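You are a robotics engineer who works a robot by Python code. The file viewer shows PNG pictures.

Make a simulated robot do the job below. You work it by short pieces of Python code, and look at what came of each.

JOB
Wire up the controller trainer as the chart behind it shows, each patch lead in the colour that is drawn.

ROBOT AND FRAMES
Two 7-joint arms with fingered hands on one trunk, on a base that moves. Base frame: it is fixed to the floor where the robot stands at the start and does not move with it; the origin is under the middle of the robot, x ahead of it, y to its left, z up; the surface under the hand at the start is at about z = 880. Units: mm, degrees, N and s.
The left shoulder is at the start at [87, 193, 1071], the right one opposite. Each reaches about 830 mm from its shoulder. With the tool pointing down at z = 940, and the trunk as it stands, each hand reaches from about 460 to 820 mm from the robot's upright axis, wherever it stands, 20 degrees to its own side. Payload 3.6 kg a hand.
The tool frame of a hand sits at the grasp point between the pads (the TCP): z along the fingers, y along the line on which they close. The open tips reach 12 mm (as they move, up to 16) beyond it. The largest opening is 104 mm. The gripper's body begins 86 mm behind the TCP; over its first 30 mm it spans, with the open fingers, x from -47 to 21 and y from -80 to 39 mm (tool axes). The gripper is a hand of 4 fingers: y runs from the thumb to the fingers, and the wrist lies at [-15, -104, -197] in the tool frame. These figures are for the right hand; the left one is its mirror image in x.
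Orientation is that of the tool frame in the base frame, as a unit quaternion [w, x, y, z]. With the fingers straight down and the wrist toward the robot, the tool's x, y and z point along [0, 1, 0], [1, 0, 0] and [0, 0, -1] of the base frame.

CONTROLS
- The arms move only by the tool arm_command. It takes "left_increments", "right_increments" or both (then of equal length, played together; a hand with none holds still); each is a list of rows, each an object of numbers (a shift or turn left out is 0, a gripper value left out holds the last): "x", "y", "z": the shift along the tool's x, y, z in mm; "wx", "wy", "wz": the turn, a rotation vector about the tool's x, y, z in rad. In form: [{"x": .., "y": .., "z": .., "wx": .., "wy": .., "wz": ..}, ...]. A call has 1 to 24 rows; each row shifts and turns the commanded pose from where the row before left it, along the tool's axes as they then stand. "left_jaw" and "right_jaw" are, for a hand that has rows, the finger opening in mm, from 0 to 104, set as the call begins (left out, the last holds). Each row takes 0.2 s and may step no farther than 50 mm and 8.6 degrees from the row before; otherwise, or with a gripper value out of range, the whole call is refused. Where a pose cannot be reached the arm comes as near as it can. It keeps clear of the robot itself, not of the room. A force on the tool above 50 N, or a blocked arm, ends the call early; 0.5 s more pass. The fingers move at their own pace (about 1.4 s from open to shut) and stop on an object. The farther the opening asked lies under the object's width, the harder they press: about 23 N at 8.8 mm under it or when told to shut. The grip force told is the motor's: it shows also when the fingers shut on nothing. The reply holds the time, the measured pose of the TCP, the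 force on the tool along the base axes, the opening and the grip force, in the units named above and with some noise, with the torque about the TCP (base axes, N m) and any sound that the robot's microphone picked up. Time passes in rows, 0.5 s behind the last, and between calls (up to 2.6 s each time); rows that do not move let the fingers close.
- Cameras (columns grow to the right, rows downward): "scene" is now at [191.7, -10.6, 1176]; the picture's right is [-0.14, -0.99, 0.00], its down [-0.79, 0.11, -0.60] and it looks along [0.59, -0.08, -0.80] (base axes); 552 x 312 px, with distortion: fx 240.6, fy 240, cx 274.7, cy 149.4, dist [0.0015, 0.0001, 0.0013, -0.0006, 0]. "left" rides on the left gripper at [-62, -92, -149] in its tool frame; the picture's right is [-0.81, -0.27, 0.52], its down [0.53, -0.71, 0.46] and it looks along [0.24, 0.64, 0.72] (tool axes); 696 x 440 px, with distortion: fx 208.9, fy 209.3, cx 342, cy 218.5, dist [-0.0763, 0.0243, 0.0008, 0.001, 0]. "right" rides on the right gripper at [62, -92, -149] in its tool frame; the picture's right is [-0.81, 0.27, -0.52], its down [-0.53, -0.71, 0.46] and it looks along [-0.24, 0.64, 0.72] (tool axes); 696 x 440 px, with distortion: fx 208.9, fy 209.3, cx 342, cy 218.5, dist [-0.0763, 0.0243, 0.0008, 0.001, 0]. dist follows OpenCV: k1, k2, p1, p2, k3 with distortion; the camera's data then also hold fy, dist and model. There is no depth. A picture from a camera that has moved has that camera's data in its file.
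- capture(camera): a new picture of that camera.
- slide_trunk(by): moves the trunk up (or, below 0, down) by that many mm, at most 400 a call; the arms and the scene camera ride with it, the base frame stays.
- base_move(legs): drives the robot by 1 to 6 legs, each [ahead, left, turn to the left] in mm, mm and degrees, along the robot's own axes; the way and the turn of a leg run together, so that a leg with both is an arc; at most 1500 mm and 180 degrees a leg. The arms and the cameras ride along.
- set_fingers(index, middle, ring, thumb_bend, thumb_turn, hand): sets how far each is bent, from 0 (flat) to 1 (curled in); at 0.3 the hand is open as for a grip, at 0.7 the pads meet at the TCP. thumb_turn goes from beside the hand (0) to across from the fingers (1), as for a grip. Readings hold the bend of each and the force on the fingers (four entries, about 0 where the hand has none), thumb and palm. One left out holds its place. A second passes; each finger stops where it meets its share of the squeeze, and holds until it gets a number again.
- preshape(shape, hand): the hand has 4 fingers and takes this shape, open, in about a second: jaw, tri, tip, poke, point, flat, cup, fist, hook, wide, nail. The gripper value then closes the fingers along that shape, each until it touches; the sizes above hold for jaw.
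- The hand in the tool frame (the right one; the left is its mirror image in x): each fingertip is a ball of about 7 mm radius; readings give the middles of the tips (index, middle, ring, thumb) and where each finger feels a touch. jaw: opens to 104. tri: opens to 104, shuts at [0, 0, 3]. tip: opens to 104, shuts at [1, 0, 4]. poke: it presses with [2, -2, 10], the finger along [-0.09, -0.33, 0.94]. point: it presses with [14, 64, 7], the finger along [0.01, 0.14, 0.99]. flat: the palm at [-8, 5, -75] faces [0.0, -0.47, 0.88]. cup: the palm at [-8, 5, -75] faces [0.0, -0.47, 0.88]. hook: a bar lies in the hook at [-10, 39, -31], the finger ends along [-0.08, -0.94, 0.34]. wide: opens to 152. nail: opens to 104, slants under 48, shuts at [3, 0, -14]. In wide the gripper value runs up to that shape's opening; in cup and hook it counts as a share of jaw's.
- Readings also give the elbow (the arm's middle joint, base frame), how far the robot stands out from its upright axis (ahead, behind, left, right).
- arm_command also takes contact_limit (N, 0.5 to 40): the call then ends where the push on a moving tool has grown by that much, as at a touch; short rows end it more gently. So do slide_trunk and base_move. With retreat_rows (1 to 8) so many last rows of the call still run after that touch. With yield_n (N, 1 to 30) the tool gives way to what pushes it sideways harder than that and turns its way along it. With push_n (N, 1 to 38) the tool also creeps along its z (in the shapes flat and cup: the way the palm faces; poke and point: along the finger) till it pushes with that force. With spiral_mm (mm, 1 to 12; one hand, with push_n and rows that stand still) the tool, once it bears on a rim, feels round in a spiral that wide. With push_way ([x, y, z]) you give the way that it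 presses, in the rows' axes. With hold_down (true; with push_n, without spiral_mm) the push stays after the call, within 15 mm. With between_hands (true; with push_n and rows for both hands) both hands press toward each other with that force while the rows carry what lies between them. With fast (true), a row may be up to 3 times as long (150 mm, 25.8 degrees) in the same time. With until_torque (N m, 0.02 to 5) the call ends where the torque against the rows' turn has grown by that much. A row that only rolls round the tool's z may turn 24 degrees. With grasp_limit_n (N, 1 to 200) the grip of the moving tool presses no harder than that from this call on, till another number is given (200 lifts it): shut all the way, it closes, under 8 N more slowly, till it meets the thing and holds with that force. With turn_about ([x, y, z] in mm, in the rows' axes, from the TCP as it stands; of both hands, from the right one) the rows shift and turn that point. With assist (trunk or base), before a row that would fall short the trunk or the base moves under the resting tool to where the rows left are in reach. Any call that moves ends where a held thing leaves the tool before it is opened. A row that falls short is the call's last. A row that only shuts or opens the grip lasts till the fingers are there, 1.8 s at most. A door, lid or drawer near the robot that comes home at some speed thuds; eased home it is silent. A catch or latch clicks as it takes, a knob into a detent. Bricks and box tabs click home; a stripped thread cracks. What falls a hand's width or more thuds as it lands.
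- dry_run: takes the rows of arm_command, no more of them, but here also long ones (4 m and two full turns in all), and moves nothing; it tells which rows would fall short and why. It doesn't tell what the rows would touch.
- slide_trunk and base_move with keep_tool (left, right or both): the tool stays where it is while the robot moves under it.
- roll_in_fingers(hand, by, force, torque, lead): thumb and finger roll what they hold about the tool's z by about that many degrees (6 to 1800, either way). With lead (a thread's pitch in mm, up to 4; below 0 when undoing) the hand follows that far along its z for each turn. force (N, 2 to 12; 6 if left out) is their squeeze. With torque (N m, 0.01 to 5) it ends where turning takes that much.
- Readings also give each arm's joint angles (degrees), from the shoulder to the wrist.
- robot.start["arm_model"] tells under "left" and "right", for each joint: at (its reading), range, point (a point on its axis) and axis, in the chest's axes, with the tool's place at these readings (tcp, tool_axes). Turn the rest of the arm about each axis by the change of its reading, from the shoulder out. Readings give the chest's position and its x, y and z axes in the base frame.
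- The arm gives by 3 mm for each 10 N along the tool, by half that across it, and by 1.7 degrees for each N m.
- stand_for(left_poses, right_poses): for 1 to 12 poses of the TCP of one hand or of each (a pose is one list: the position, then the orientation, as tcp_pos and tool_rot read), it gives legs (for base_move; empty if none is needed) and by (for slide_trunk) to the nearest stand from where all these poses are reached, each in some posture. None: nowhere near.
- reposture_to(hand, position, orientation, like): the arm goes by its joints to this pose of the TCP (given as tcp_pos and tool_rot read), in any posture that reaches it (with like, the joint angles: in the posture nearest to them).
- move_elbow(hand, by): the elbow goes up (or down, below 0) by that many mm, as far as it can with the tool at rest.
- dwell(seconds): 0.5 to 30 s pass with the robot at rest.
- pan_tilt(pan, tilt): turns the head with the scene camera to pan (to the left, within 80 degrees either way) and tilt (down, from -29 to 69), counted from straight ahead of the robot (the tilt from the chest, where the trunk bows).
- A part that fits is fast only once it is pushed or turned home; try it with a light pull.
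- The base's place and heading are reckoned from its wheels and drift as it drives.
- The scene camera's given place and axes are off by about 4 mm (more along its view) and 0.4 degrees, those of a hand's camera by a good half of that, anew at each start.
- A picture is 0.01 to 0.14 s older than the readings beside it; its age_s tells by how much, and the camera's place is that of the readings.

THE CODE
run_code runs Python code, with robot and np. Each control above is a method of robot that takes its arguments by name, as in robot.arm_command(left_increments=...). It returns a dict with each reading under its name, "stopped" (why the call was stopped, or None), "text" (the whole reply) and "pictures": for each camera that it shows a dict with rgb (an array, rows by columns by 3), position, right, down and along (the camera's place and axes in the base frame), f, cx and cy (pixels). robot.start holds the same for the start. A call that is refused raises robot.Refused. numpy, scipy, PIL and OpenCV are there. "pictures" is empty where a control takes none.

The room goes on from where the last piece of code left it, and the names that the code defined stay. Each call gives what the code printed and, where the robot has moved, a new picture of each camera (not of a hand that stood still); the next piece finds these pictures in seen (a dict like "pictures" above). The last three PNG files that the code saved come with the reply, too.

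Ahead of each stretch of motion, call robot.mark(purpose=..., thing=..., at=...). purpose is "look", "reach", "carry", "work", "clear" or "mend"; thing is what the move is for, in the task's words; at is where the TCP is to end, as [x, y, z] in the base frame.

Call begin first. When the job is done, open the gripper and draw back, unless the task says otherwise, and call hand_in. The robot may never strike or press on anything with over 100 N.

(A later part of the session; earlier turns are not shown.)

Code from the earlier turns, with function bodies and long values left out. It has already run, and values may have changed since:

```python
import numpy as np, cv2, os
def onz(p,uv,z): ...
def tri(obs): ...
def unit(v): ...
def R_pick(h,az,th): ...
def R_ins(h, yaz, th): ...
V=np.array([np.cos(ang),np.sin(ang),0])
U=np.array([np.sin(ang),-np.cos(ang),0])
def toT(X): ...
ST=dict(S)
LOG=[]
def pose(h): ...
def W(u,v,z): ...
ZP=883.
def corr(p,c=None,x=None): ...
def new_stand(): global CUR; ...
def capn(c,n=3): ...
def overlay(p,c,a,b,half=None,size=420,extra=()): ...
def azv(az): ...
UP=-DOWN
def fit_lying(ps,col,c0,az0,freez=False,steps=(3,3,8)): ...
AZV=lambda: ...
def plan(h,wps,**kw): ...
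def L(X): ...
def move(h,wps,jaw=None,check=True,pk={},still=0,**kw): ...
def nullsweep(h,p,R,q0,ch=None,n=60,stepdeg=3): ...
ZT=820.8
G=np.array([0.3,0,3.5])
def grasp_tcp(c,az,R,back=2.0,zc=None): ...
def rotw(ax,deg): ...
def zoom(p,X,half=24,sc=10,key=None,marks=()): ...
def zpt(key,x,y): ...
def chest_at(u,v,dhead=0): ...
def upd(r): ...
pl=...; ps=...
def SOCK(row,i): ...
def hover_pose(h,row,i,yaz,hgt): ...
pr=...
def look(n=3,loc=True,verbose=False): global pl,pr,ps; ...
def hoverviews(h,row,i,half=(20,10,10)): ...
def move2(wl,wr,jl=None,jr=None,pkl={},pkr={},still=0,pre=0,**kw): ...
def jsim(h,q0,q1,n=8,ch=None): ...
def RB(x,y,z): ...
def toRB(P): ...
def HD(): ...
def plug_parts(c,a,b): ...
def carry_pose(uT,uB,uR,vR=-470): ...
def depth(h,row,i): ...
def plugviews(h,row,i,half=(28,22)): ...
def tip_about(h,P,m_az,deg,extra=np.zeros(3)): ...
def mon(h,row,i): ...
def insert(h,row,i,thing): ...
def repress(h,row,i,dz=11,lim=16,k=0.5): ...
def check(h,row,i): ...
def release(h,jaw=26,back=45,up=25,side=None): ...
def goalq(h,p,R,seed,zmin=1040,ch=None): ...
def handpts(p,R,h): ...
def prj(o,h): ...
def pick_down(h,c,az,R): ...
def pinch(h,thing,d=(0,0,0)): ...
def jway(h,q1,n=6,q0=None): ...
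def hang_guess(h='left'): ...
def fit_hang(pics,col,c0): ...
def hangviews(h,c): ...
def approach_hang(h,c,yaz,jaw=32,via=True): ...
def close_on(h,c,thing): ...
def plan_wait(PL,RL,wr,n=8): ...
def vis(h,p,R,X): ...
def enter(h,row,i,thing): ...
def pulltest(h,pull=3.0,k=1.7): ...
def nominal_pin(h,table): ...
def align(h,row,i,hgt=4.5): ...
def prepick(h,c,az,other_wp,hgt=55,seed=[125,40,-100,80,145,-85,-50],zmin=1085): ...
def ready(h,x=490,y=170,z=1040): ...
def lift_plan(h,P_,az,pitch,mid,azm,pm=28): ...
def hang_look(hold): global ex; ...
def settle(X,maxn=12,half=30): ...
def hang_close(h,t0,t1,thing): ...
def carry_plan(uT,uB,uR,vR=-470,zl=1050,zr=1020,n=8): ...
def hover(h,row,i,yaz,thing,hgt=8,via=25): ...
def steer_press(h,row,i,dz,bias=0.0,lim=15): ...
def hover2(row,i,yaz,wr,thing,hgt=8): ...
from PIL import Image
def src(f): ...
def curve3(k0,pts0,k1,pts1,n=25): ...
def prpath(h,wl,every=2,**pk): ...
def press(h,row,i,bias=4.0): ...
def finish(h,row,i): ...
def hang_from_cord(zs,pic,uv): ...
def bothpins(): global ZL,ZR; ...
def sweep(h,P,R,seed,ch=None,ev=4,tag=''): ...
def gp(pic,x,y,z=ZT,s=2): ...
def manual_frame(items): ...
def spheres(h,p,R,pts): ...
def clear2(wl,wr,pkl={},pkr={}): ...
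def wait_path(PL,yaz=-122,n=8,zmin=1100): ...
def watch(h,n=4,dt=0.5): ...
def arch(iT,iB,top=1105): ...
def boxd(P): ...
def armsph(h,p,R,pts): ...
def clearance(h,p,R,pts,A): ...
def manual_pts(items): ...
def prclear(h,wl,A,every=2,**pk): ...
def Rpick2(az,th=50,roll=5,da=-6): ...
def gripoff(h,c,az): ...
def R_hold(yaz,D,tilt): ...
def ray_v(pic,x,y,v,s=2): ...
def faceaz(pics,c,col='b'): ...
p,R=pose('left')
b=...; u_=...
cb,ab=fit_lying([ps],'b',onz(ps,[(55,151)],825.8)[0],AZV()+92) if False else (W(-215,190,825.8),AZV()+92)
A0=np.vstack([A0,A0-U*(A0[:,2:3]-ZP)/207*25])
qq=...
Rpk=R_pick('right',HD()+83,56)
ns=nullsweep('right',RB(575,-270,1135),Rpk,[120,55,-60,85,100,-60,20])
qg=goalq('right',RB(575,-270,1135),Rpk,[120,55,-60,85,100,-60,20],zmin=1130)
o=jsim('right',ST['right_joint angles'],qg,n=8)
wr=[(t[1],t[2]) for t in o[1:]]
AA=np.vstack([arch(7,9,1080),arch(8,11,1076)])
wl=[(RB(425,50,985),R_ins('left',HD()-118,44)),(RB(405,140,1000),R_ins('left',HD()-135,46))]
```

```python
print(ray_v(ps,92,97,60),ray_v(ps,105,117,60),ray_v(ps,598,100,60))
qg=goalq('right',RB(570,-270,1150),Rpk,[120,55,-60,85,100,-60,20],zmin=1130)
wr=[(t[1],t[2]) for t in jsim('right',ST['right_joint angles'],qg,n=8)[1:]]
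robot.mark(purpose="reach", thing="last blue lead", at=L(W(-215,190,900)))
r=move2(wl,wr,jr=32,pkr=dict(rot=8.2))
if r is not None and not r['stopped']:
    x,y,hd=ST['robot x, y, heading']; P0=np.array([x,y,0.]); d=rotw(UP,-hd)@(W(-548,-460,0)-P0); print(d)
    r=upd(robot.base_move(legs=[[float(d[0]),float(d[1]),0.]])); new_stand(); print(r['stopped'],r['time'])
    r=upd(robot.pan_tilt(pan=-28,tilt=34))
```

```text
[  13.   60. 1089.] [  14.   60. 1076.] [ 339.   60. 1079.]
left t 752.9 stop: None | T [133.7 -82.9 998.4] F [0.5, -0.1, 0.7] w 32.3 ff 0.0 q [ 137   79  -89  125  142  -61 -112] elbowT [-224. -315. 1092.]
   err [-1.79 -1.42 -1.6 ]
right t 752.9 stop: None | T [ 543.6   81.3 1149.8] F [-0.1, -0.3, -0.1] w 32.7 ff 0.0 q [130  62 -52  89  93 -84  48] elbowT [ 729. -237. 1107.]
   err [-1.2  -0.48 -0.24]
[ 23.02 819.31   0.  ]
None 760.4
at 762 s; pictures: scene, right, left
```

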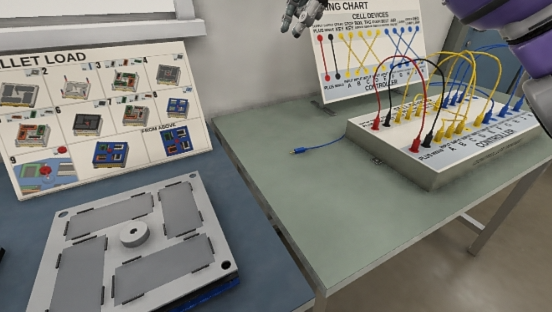

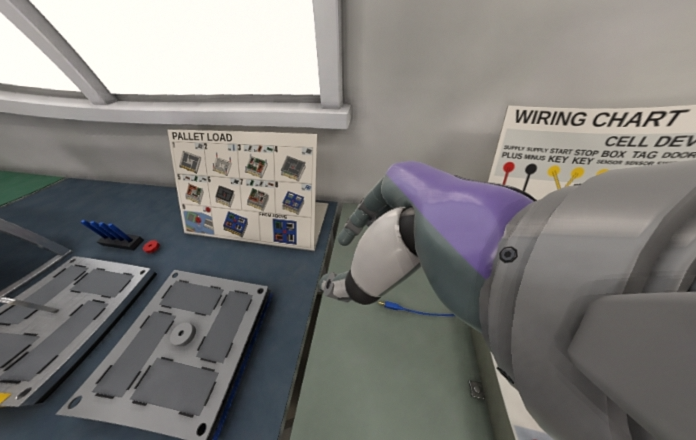

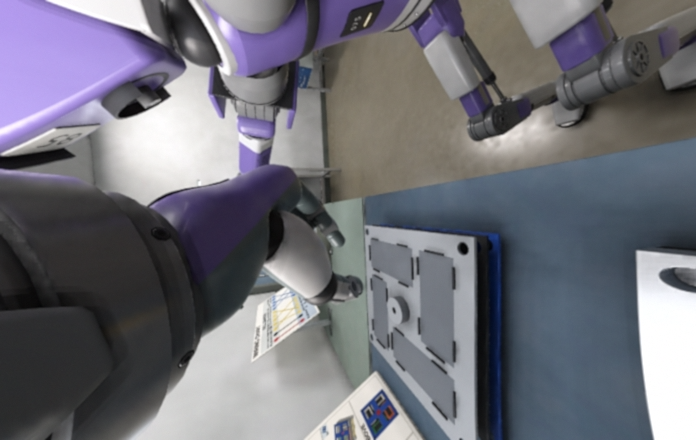

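```python
look(loc=False)
Image.fromarray(ps['rgb']).resize((1656,936),Image.LANCZOS).save('a.png')
Image.fromarray(pr['rgb']).resize((1392,880),Image.LANCZOS).save('b.png')
Image.fromarray(pl['rgb']).resize((1392,880),Image.LANCZOS).save('c.png')
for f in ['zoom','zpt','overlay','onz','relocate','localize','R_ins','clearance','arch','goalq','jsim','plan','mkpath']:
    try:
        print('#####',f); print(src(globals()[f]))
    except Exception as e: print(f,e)
print(ST['text'] if 'text' in ST else ST)
```

```text
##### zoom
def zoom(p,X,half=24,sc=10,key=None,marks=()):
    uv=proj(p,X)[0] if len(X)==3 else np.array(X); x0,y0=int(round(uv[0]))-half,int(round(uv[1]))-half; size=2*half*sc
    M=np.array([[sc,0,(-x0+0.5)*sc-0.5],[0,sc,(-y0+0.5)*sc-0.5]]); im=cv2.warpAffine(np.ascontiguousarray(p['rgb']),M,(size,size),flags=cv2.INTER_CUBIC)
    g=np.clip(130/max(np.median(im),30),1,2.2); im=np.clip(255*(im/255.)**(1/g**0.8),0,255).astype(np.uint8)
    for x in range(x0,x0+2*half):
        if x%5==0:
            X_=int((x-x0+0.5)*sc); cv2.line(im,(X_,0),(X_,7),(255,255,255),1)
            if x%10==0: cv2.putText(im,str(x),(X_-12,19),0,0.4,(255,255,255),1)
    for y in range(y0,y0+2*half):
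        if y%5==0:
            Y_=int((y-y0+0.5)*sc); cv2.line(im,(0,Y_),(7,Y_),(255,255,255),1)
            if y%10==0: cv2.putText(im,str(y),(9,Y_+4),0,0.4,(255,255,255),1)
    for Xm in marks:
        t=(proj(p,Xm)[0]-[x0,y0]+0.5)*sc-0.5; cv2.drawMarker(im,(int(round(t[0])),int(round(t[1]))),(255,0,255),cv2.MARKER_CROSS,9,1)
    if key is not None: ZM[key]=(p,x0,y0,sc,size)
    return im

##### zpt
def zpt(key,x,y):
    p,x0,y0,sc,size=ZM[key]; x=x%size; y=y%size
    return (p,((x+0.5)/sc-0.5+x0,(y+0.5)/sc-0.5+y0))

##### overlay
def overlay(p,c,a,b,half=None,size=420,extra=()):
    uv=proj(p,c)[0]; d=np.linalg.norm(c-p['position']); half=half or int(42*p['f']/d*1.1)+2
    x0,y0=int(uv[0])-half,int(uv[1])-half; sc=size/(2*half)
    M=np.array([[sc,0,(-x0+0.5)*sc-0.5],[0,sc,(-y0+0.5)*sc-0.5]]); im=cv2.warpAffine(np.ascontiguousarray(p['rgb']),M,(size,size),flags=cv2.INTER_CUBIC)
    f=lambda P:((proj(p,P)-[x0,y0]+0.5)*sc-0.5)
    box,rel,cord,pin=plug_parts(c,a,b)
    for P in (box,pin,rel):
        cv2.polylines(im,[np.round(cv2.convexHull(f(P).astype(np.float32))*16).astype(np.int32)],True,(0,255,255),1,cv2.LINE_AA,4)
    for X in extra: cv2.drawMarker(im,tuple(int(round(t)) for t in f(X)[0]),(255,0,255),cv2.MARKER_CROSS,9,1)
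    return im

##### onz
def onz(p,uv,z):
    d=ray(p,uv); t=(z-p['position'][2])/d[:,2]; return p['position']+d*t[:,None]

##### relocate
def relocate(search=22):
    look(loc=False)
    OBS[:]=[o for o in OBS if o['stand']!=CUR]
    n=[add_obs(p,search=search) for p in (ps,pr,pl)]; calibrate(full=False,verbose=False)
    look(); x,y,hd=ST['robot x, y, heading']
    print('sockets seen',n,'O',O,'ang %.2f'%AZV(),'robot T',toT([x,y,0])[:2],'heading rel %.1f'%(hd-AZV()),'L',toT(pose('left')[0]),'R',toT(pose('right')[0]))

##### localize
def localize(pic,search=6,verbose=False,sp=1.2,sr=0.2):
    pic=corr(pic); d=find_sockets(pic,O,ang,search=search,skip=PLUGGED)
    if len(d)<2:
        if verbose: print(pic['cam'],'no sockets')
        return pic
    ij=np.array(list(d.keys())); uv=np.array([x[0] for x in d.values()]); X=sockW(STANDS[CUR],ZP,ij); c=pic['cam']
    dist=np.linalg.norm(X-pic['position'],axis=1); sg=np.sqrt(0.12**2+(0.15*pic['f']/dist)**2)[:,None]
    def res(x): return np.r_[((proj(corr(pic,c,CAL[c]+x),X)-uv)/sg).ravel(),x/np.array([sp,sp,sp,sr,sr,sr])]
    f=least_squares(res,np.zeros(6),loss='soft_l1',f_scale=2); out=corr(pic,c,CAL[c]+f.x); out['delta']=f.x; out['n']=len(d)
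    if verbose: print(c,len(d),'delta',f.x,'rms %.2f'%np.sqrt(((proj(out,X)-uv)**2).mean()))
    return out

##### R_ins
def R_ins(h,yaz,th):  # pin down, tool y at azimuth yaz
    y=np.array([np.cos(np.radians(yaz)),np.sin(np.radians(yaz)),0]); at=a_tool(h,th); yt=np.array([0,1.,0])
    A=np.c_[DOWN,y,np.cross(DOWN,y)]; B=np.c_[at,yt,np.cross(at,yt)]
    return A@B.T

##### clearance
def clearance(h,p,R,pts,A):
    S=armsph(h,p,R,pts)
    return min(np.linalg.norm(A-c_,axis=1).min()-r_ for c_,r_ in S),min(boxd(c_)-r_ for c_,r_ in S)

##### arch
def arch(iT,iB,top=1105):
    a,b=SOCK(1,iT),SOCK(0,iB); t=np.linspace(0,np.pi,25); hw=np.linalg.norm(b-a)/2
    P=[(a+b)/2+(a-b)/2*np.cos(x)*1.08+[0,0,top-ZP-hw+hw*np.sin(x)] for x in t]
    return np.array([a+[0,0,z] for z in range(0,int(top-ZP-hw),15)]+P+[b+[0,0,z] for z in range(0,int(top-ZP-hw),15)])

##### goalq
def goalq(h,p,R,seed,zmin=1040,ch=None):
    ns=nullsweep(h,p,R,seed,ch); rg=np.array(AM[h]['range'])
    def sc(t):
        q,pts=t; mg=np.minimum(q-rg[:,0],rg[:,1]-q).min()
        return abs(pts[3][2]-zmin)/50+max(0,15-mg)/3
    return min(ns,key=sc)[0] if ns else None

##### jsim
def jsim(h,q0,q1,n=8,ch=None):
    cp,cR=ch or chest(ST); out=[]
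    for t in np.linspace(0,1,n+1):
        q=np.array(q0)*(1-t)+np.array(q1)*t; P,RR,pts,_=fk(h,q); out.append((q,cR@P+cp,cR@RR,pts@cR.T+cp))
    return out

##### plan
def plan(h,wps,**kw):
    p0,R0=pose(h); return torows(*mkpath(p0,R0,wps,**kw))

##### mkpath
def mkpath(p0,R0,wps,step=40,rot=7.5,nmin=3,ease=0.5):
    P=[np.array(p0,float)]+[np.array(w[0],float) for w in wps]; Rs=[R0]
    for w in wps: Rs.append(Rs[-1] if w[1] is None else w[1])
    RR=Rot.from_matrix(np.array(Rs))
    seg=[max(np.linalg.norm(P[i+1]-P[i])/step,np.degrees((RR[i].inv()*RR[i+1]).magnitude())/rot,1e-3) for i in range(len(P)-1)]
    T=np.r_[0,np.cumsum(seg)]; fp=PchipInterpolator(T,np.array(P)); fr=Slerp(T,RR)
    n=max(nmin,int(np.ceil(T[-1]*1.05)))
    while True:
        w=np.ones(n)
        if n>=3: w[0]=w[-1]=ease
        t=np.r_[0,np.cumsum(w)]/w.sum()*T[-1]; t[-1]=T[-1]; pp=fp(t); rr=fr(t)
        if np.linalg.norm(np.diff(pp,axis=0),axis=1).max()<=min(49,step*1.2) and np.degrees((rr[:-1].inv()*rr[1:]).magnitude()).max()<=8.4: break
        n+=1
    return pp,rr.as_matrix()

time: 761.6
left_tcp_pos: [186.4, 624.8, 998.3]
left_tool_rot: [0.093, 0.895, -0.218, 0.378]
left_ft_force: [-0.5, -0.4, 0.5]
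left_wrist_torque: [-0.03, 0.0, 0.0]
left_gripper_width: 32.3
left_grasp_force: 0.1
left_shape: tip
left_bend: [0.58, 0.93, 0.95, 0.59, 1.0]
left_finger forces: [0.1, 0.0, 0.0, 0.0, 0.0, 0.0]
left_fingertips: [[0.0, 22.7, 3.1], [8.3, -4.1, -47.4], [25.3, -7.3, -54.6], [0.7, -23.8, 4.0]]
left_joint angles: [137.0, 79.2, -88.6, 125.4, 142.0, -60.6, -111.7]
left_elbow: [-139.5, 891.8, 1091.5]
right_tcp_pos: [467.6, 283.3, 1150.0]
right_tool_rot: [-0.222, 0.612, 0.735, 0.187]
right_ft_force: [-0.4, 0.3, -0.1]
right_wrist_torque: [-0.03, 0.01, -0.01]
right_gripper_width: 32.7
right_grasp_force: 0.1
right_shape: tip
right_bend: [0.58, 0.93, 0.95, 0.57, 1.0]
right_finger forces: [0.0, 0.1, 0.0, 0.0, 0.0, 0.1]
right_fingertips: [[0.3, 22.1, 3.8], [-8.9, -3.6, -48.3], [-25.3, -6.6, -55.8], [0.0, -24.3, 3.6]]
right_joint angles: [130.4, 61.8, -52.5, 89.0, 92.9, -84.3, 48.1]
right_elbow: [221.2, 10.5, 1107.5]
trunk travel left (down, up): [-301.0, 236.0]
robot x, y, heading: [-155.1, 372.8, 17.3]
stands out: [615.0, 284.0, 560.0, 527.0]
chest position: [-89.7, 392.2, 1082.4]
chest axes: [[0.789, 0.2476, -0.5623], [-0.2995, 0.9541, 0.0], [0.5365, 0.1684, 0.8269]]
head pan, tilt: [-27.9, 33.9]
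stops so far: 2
at 762 s; pictures: a.png, b.png, c.png
```

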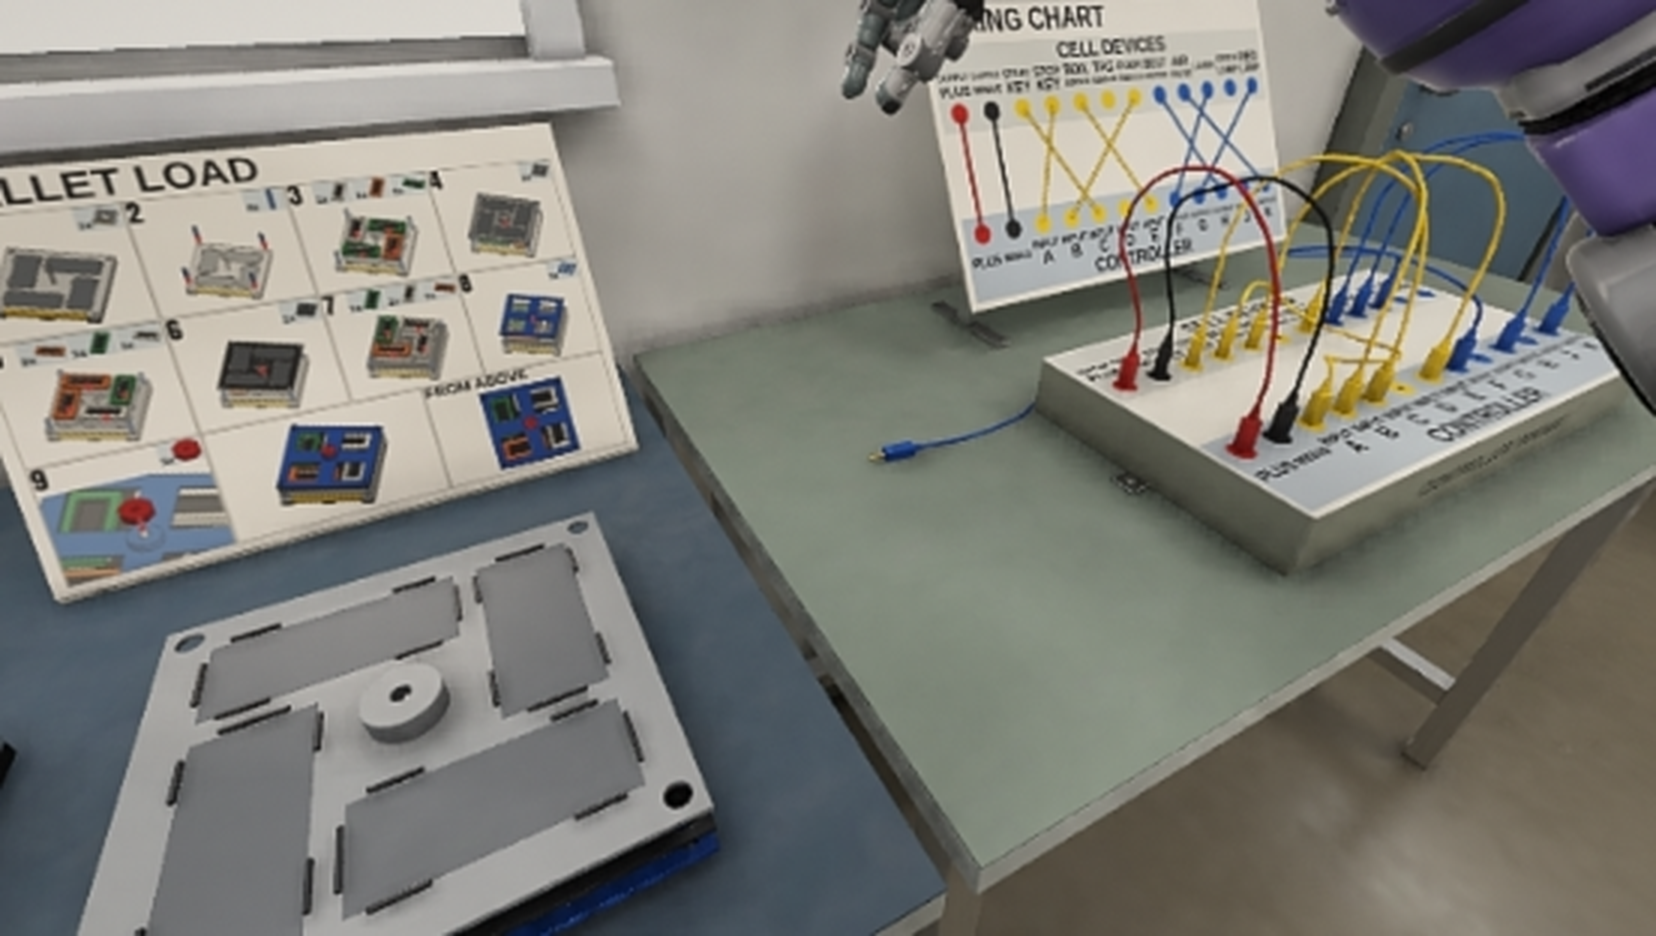

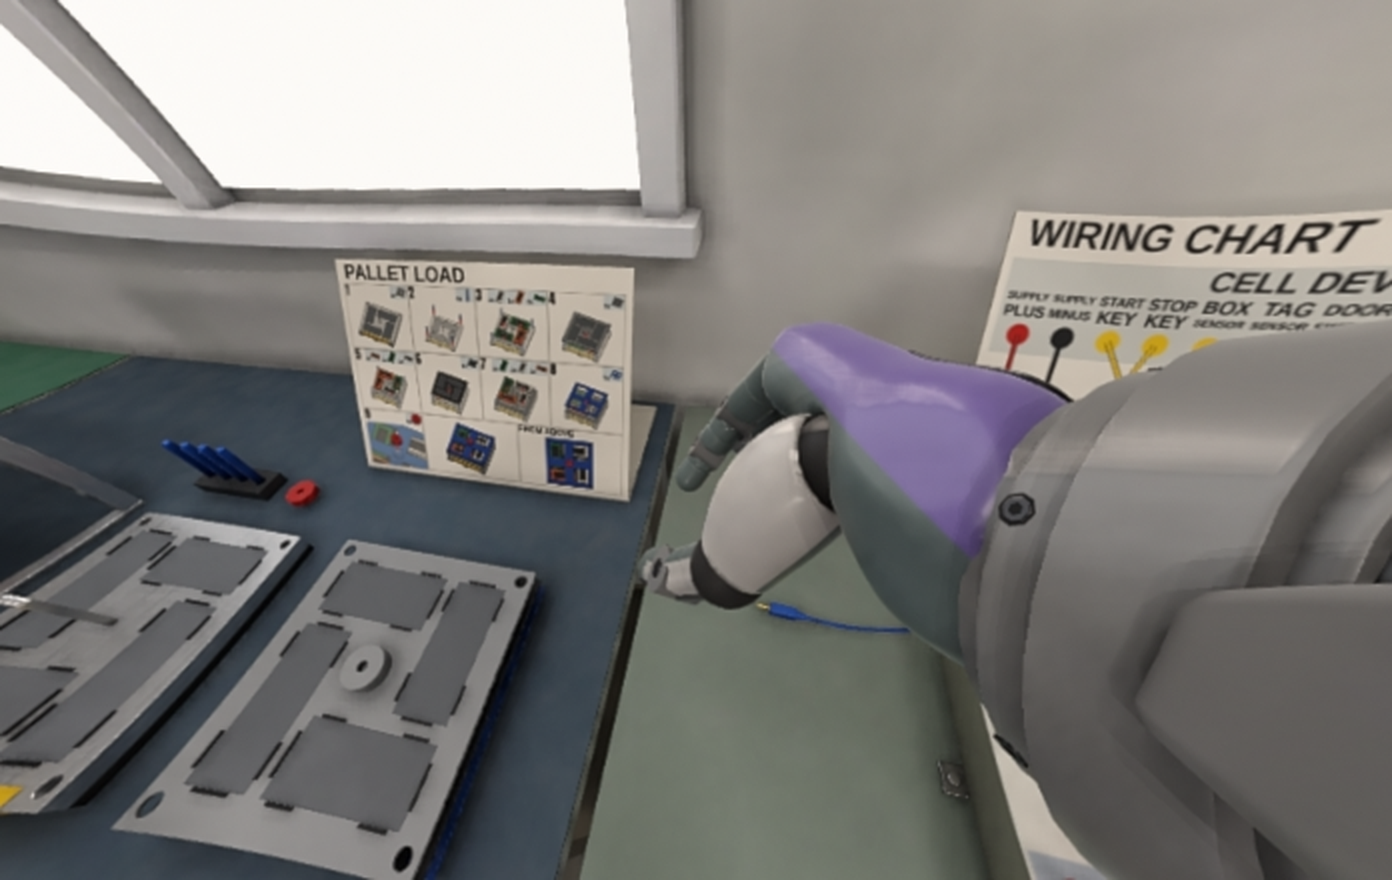

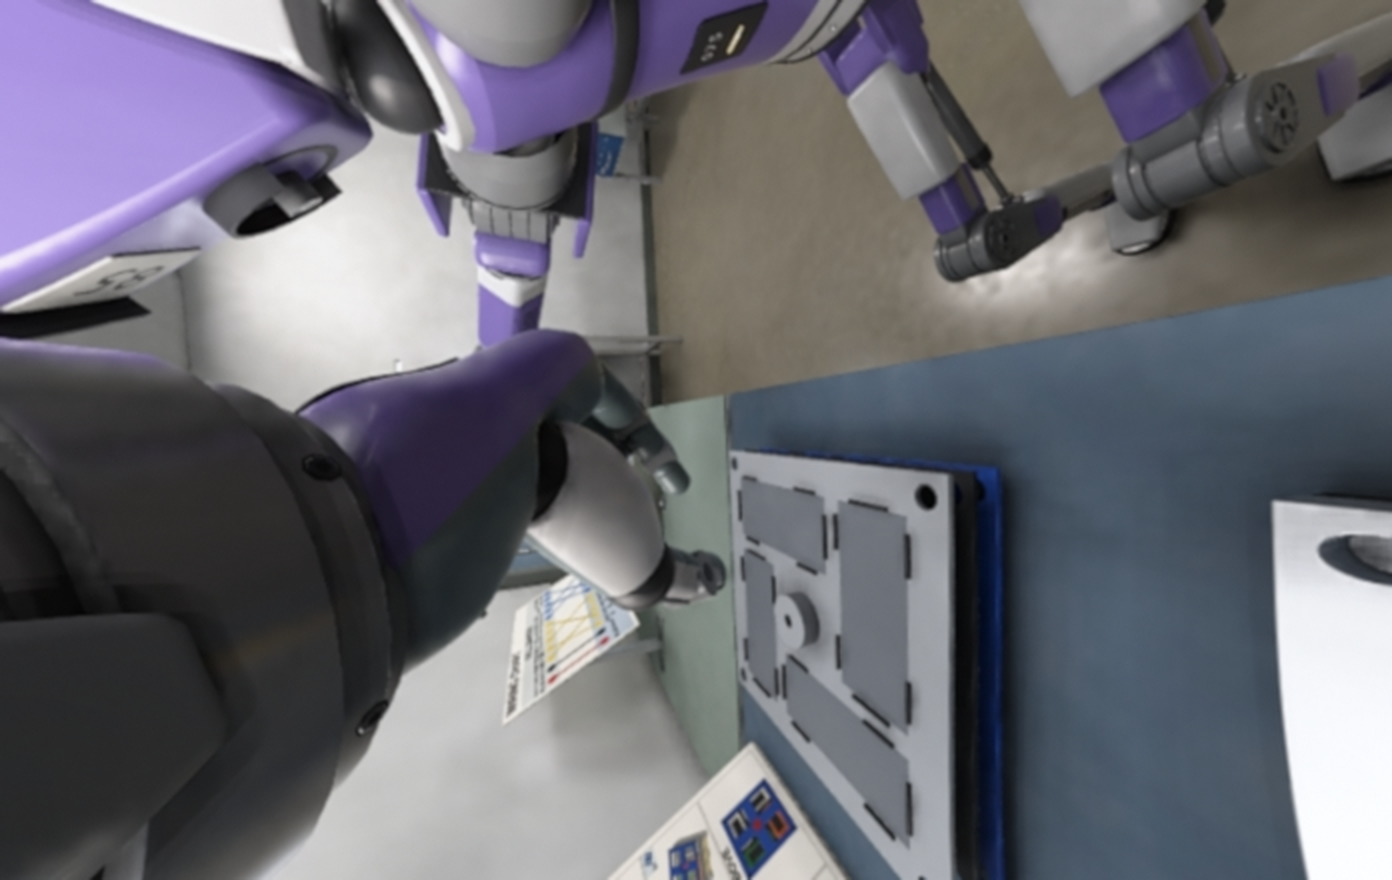

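```python
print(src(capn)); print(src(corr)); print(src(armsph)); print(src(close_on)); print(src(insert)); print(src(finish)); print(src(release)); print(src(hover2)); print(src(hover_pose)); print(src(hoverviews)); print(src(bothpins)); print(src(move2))
marks=[SOCK(r,i) for r in (0,1) for i in range(12)]
Image.fromarray(np.hstack([zoom(ps,SOCK(1,0),half=20,sc=10,key=0,marks=marks),zoom(ps,SOCK(0,0),half=20,sc=10,key=1,marks=marks),zoom(ps,SOCK(0,5),half=20,sc=10,key=2,marks=marks)])).save('a.png')
c,az=fit_lying([ps,pr],'b',onz(ps,[(300,150)],825.8)[0],AZV()+92)
print(toT(c),az-AZV(),ZT)
Image.fromarray(np.hstack([overlay(q,c,azv(az),UP,size=450) for q in (ps,pr)])).save('b.png')
```

```text
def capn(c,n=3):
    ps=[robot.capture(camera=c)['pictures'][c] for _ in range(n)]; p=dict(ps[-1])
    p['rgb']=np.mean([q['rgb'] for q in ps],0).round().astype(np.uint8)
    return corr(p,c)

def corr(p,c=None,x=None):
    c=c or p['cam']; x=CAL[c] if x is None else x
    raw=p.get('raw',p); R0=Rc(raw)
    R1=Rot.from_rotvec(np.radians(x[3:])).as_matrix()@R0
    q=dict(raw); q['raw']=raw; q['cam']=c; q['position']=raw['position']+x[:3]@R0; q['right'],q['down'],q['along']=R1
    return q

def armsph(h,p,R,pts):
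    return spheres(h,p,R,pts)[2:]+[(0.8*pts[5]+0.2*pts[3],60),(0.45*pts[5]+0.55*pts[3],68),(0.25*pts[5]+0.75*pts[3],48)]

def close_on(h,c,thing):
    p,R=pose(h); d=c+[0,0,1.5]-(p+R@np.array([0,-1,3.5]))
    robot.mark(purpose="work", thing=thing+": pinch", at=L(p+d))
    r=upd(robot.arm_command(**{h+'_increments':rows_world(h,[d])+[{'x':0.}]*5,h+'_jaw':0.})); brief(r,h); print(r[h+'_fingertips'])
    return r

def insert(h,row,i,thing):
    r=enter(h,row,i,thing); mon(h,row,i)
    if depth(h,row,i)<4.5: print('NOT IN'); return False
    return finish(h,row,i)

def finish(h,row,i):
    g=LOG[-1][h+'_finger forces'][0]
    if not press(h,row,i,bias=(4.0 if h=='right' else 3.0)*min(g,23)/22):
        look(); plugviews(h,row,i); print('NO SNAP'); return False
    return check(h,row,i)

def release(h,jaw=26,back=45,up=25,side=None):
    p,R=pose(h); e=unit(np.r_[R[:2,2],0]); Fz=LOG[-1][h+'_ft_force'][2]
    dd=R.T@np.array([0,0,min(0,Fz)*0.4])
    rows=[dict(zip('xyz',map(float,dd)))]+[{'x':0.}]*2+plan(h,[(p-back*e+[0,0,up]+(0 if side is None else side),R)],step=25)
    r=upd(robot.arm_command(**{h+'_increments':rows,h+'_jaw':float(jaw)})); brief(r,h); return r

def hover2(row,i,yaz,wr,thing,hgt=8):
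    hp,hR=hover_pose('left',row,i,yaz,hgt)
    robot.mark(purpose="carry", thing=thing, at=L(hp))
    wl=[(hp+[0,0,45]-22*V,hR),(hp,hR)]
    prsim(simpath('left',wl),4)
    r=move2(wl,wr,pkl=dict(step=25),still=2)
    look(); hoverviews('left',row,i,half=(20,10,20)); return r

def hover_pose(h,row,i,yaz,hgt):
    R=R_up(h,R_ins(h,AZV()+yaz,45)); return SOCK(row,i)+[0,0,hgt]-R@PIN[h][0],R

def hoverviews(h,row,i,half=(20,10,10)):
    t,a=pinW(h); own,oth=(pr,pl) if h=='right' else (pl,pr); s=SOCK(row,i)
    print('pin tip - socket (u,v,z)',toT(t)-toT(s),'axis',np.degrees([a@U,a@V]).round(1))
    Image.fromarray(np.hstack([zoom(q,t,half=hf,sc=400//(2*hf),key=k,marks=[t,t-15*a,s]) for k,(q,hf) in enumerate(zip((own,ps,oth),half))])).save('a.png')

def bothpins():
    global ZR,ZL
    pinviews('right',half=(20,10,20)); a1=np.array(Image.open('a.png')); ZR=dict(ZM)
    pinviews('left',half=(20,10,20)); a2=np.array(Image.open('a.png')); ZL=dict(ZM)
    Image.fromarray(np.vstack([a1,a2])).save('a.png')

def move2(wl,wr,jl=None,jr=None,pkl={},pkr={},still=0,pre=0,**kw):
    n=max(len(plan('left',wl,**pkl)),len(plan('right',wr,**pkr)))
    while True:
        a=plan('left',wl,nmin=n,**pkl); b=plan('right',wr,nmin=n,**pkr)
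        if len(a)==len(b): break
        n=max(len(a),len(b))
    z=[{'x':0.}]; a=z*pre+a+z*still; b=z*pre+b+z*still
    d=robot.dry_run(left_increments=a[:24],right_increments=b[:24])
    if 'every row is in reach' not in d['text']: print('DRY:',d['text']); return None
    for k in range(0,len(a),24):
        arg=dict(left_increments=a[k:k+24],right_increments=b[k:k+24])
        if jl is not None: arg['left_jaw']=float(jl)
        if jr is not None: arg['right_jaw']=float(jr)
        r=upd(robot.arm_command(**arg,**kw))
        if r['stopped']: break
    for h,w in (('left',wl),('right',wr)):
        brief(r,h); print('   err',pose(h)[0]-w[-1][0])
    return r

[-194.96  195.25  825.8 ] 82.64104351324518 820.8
at 762 s; pictures: a.png, b.png
```

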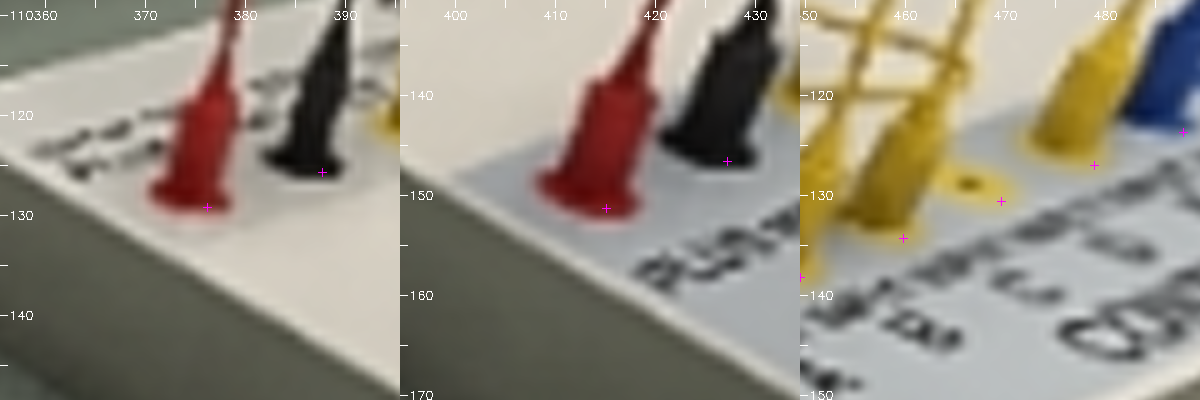

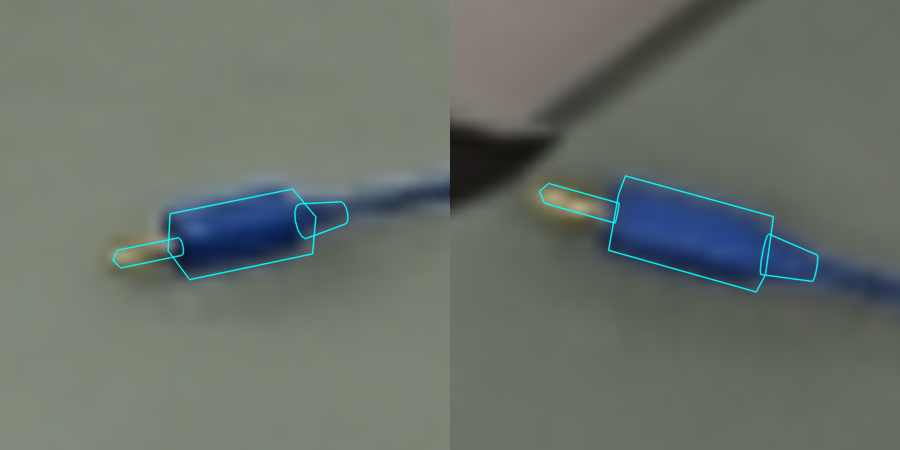

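```python
manual_frame([((1,0),zpt(0,191,196)),((0,0),zpt(1,588,194)),((0,5),zpt(2,968,184))])
print('plug T',toT(c),az-AZV())
A0=arch(0,0,1105)
print(A0.max(0))
for dz,th in ((0,56),(-4,56),(0,50)):
    Rp=R_pick('right',az+dz,th)
    tg=grasp_tcp(c,az,Rp,back=0.5); tg[2]=ZT+8.3-(Rp@G)[2]
    print('---',dz,th,toT(tg),toRB(tg))
    prclear('right',[(tg+[0,0,35],Rp),(tg,Rp)],A0,every=3)
```

```text
shift [ 6.56  0.1  12.74] res [-0.1  0.1 -0.1 -0.2  0.2  0.1  0.4]
robot T [-558.04 -465.25] heading rel 0.2
plug T [-194.29  191.42  825.8 ] 81.91121204693675
[ 572.71   12.45 1105.  ]
--- 0 56 [-191.61  191.04  831.83] [ 654.76 -369.15  831.83]
[128  63 -53  88  93 -82  45] e 0 tcp [-279.  112. 1133.] elb [ -99. -216. 1100.] wr [-170.   -7. 1288.] arch 143 box 210
[116  64 -55  78  94 -70  31] e 0 tcp [-225.  161. 1033.] elb [ -95. -220. 1065.] wr [-117.   41. 1187.] arch 68 box 184
[104  63 -56  70  98 -58  19] e 0 tcp [-196.  187.  925.] elb [ -99. -218. 1030.] wr [ -88.   67. 1080.] arch 28 box 113
[ 94  60 -56  66 102 -48  10] e 0 tcp [-192.  191.  832.] elb [-107. -218.  996.] wr [-85.  70. 987.] arch 29 box 55
--- -4 56 [-191.64  190.89  831.83] [ 654.61 -369.12  831.83]
[128  63 -53  88  93 -82  46] e 0 tcp [-279.  112. 1133.] elb [ -99. -216. 1100.] wr [-170.   -8. 1288.] arch 144 box 210
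[116  65 -55  80  93 -69  33] e 0 tcp [-225.  161. 1033.] elb [ -93. -223. 1065.] wr [-120.   38. 1187.] arch 71 box 185
[104  64 -57  73  95 -56  24] e 0 tcp [-196.  187.  925.] elb [ -96. -224. 1031.] wr [ -95.   61. 1080.] arch 33 box 114
[ 94  62 -58  70  98 -44  18] e 0 tcp [-192.  191.  832.] elb [-101. -226.  999.] wr [-94.  63. 987.] arch 35 box 58
--- 0 50 [-191.34  191.    831.59] [ 654.72 -369.42  831.59]
[128  63 -53  88  93 -82  45] e 0 tcp [-279.  112. 1133.] elb [ -99. -216. 1099.] wr [-169.   -7. 1287.] arch 143 box 209
[114  65 -54  78  97 -68  30] e 0 tcp [-225.  161. 1032.] elb [ -94. -223. 1062.] wr [-110.   40. 1182.] arch 63 box 180
[102  63 -54  68 103 -57  16] e 0 tcp [-195.  187.  925.] elb [ -99. -220. 1025.] wr [ -76.   65. 1069.] arch 21 box 105
[ 91  59 -53  62 109 -49   5] e 0 tcp [-191.  191.  832.] elb [-109. -218.  988.] wr [-69.  68. 973.] arch 18 box 41
at 762 s; pictures: none, as the robot has not moved
```

```python
thing="blue patch lead (RED LAMP to OUTPUT G)"
Rp=R_pick('right',az-3,56)
tg=grasp_tcp(c,az,Rp,back=0.5); tg[2]=ZT+8.3-(Rp@G)[2]
robot.mark(purpose="reach", thing=thing, at=L(tg))
r=move('right',[(tg+[0,0,35],Rp)],jaw=32,still=1)
look(loc=False)
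c2,az2=fit_lying([ps,pr],'b',c,az); print(toT(c2),az2-AZV())
c3,az3=fit_lying([pr],'b',c,az); print(toT(c3),az3-AZV())
Image.fromarray(np.hstack([overlay(q,c2,azv(az2),UP,size=450) for q in (ps,pr)])).save('a.png')
```

```text
right t 764.0 stop: None | T [-192.8  190.3  865.6] F [0.1, -0.5, 0.2] w 32.7 ff 0.0 q [ 97  63 -58  70  98 -49  19] elbowT [ -98. -225. 1010.]
   err [-0.9   0.96 -1.23] deg 0.24
[-199.57  198.07  825.8 ] 65.25222807426218
[-230.7   235.44  825.8 ] -13.574232245091878
at 764 s; pictures: scene, right, a.png
```

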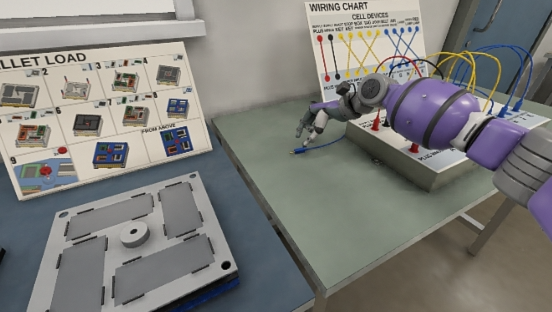

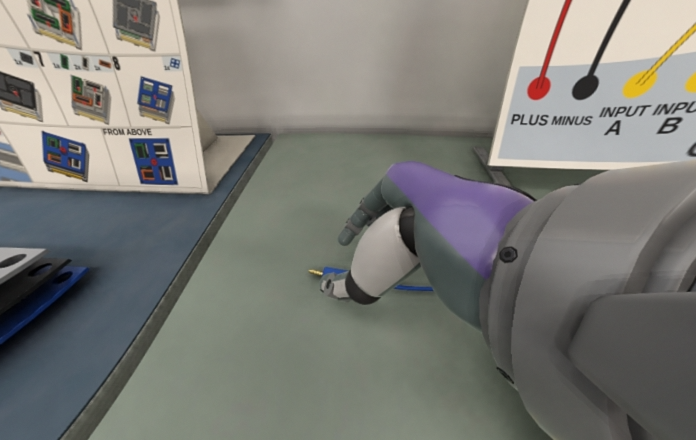

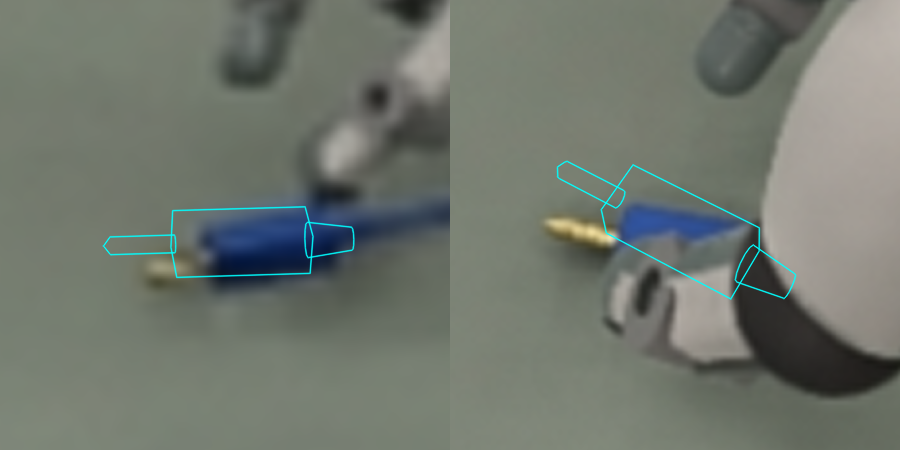

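```python
a1=np.hstack([overlay(q,c,azv(az),UP,size=480) for q in (ps,pr)])
a2=np.hstack([zoom(ps,c,half=15,sc=16,key=0),zoom(pr,c+10*azv(az),half=30,sc=8,key=1)])
Image.fromarray(np.vstack([a1,a2])).save('a.png')
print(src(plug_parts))
```

```text
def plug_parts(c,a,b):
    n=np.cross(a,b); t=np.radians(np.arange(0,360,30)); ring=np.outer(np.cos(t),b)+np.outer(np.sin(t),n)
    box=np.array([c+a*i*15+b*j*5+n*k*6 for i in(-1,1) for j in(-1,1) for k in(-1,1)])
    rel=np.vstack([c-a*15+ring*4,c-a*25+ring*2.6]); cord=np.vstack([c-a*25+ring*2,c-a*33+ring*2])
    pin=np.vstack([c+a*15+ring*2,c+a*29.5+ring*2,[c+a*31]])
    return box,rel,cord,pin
at 764 s; pictures: a.png
```

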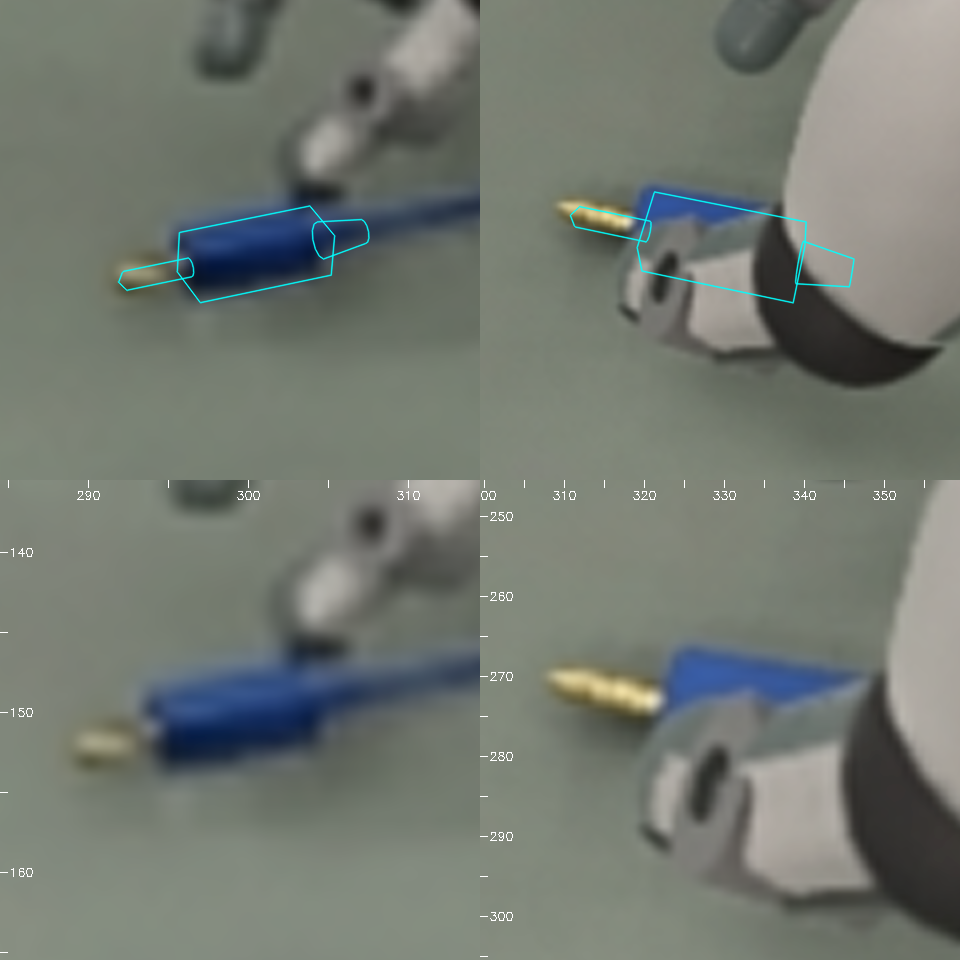

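```python
p_,uv=zpt(1,545,677-480); tipw=onz(p_,[uv],825.8)[0]
p_,uv2=zpt(1,668,702-480); basew=onz(p_,[uv2],825.8)[0]
t3,res=tri([zpt(0,72,746-480),zpt(1,545,677-480)])
print(toT(tipw),toT(basew),np.linalg.norm(tipw-basew),np.degrees(np.arctan2(*(tipw-basew)[1::-1]))-AZV(),'tri',toT(t3),res)
p_,u1=zpt(1,678,647-480); p_,u2=zpt(1,860,676-480); e=onz(p_,[u1,u2],830.8); print(np.degrees(np.arctan2(*(e[0]-e[1])[1::-1]))-AZV())
print('old tip',toT(c+31*azv(az)))
```

```text
[-228.26  197.49  825.8 ] [-211.44  195.18  825.8 ] 16.980380807070286 82.17745667708819 tri [-227.11  195.29  828.97] [array([-0.2, -0.1]), array([0.2, 0.5])]
84.24206005002847
old tip [-224.98  195.78  825.8 ]
at 764 s; pictures: none, as the robot has not moved
```

```python
az=AZV()+83; c=W(-227.3,196.3,825.8)-31*azv(az)
Rp=R_pick('right',az-2,56)
tg=grasp_tcp(c,az,Rp,back=0.5); tg[2]=ZT+8.3-(Rp@G)[2]
robot.mark(purpose="reach", thing=thing, at=L(tg))
r=move('right',[(tg+[0,0,9],Rp)],pk=dict(step=20))
r=move('right',[(tg+[0,0,-4],Rp)],check=False,contact_limit=2,pk=dict(step=5))
gripoff('right',c,az)
```

```text
right t 764.9 stop: None | T [-192.5  191.   840.9] F [0.5, 0.9, -0.4] w 32.7 ff 0.0 q [ 94  61 -57  67 100 -48  13] elbowT [-103. -219.  998.]
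   err [-0.69 -1.62  0.07] deg 0.37
right t 766.3 stop: stopped in row 4 (right hand): the force on the tool changed by as much as was asked; the commanded pose now lies on the row's line, as far along as the tool got | T [-193.5  193.8  832.9] F [0.1, 0.2, 0.5] w 33.6 ff 0.1 q [ 93  60 -56  67 100 -47  13] elbowT [-108. -221.  998.]
   err [1.71 0.18 5.07] deg 0.30
grip - plug [-1.63  0.68  4.88] [[-0.2, 22.6, 3.8], [-8.9, -3.6, -48.3], [-25.3, -6.6, -55.8], [1.4, -24.1, 3.1]] [0.1, 0.1, 0.0, 0.0, 0.4, 0.1]
at 766 s; pictures: scene, right, a.png
```

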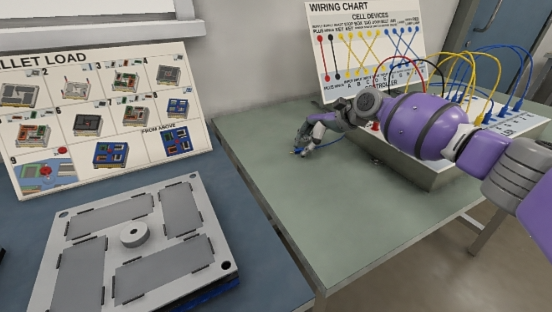

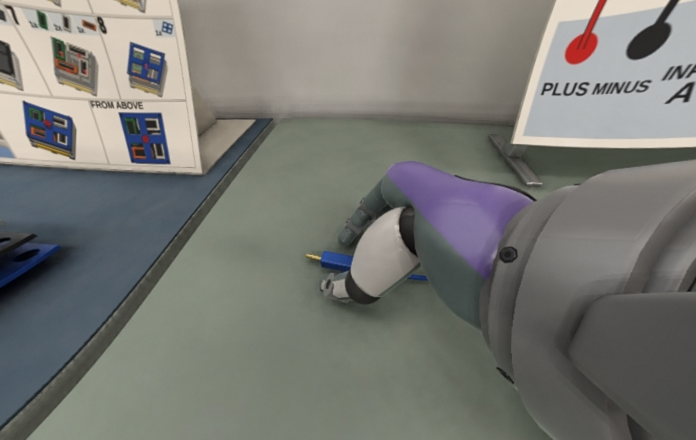

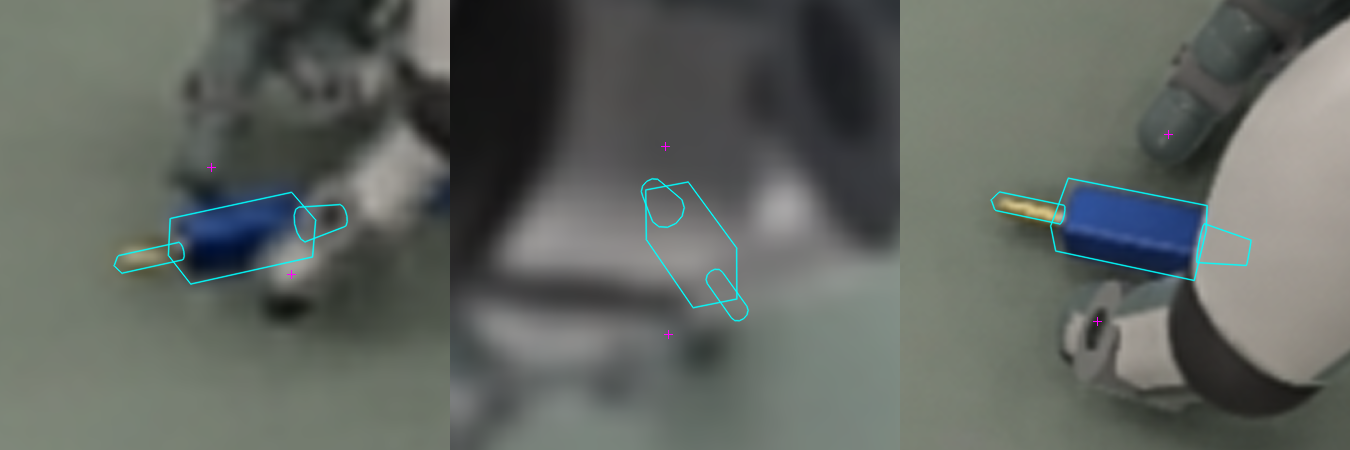

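```python
from scipy.spatial.transform import Rotation as Rot
def Rq(q): return Rot.from_quat([q[1],q[2],q[3],q[0]]).as_matrix()
for k,l in enumerate(LOG):
    if l['right_tcp_pos'][2]<845:
        p=np.array(l['right_tcp_pos']); R=Rq(l['right_tool_rot']); tips=[p+R@np.array(t) for t in l['right_fingertips']]
        print(k,l['time'],p[2],'tipz %.1f %.1f'%(tips[0][2],tips[3][2]),'w',l['right_gripper_width'],'ff',l['right_finger forces'][0],l['right_finger forces'][4],'Fz',l['right_ft_force'][2],'tilt %.0f'%np.degrees(np.arccos(-R[2,2])))
```

```text
118 277.2 840.2 tipz 837.6 837.8 w 28.3 ff 0.0 0.1 Fz 0.6 tilt 45
119 278.6 831.5 tipz 828.7 829.3 w 29.2 ff 0.0 0.1 Fz 0.3 tilt 45
120 280.7 831.4 tipz 829.9 829.4 w 6.7 ff 9.7 9.6 Fz -0.5 tilt 45
315 693.3 839.8 tipz 835.8 837.5 w 31.8 ff 0.1 0.0 Fz 0.5 tilt 45
316 694.6 831.4 tipz 827.4 829.1 w 31.9 ff 0.0 0.3 Fz 0.1 tilt 45
317 696.9 832.0 tipz 829.7 830.7 w 9.2 ff 4.6 5.4 Fz 0.9 tilt 45
349 764.9 840.9 tipz 837.5 838.0 w 32.7 ff 0.0 0.0 Fz -0.4 tilt 34
350 766.3 832.9 tipz 829.7 831.0 w 33.6 ff 0.1 0.4 Fz 0.5 tilt 34
at 766 s; pictures: none, as the robot has not moved
```

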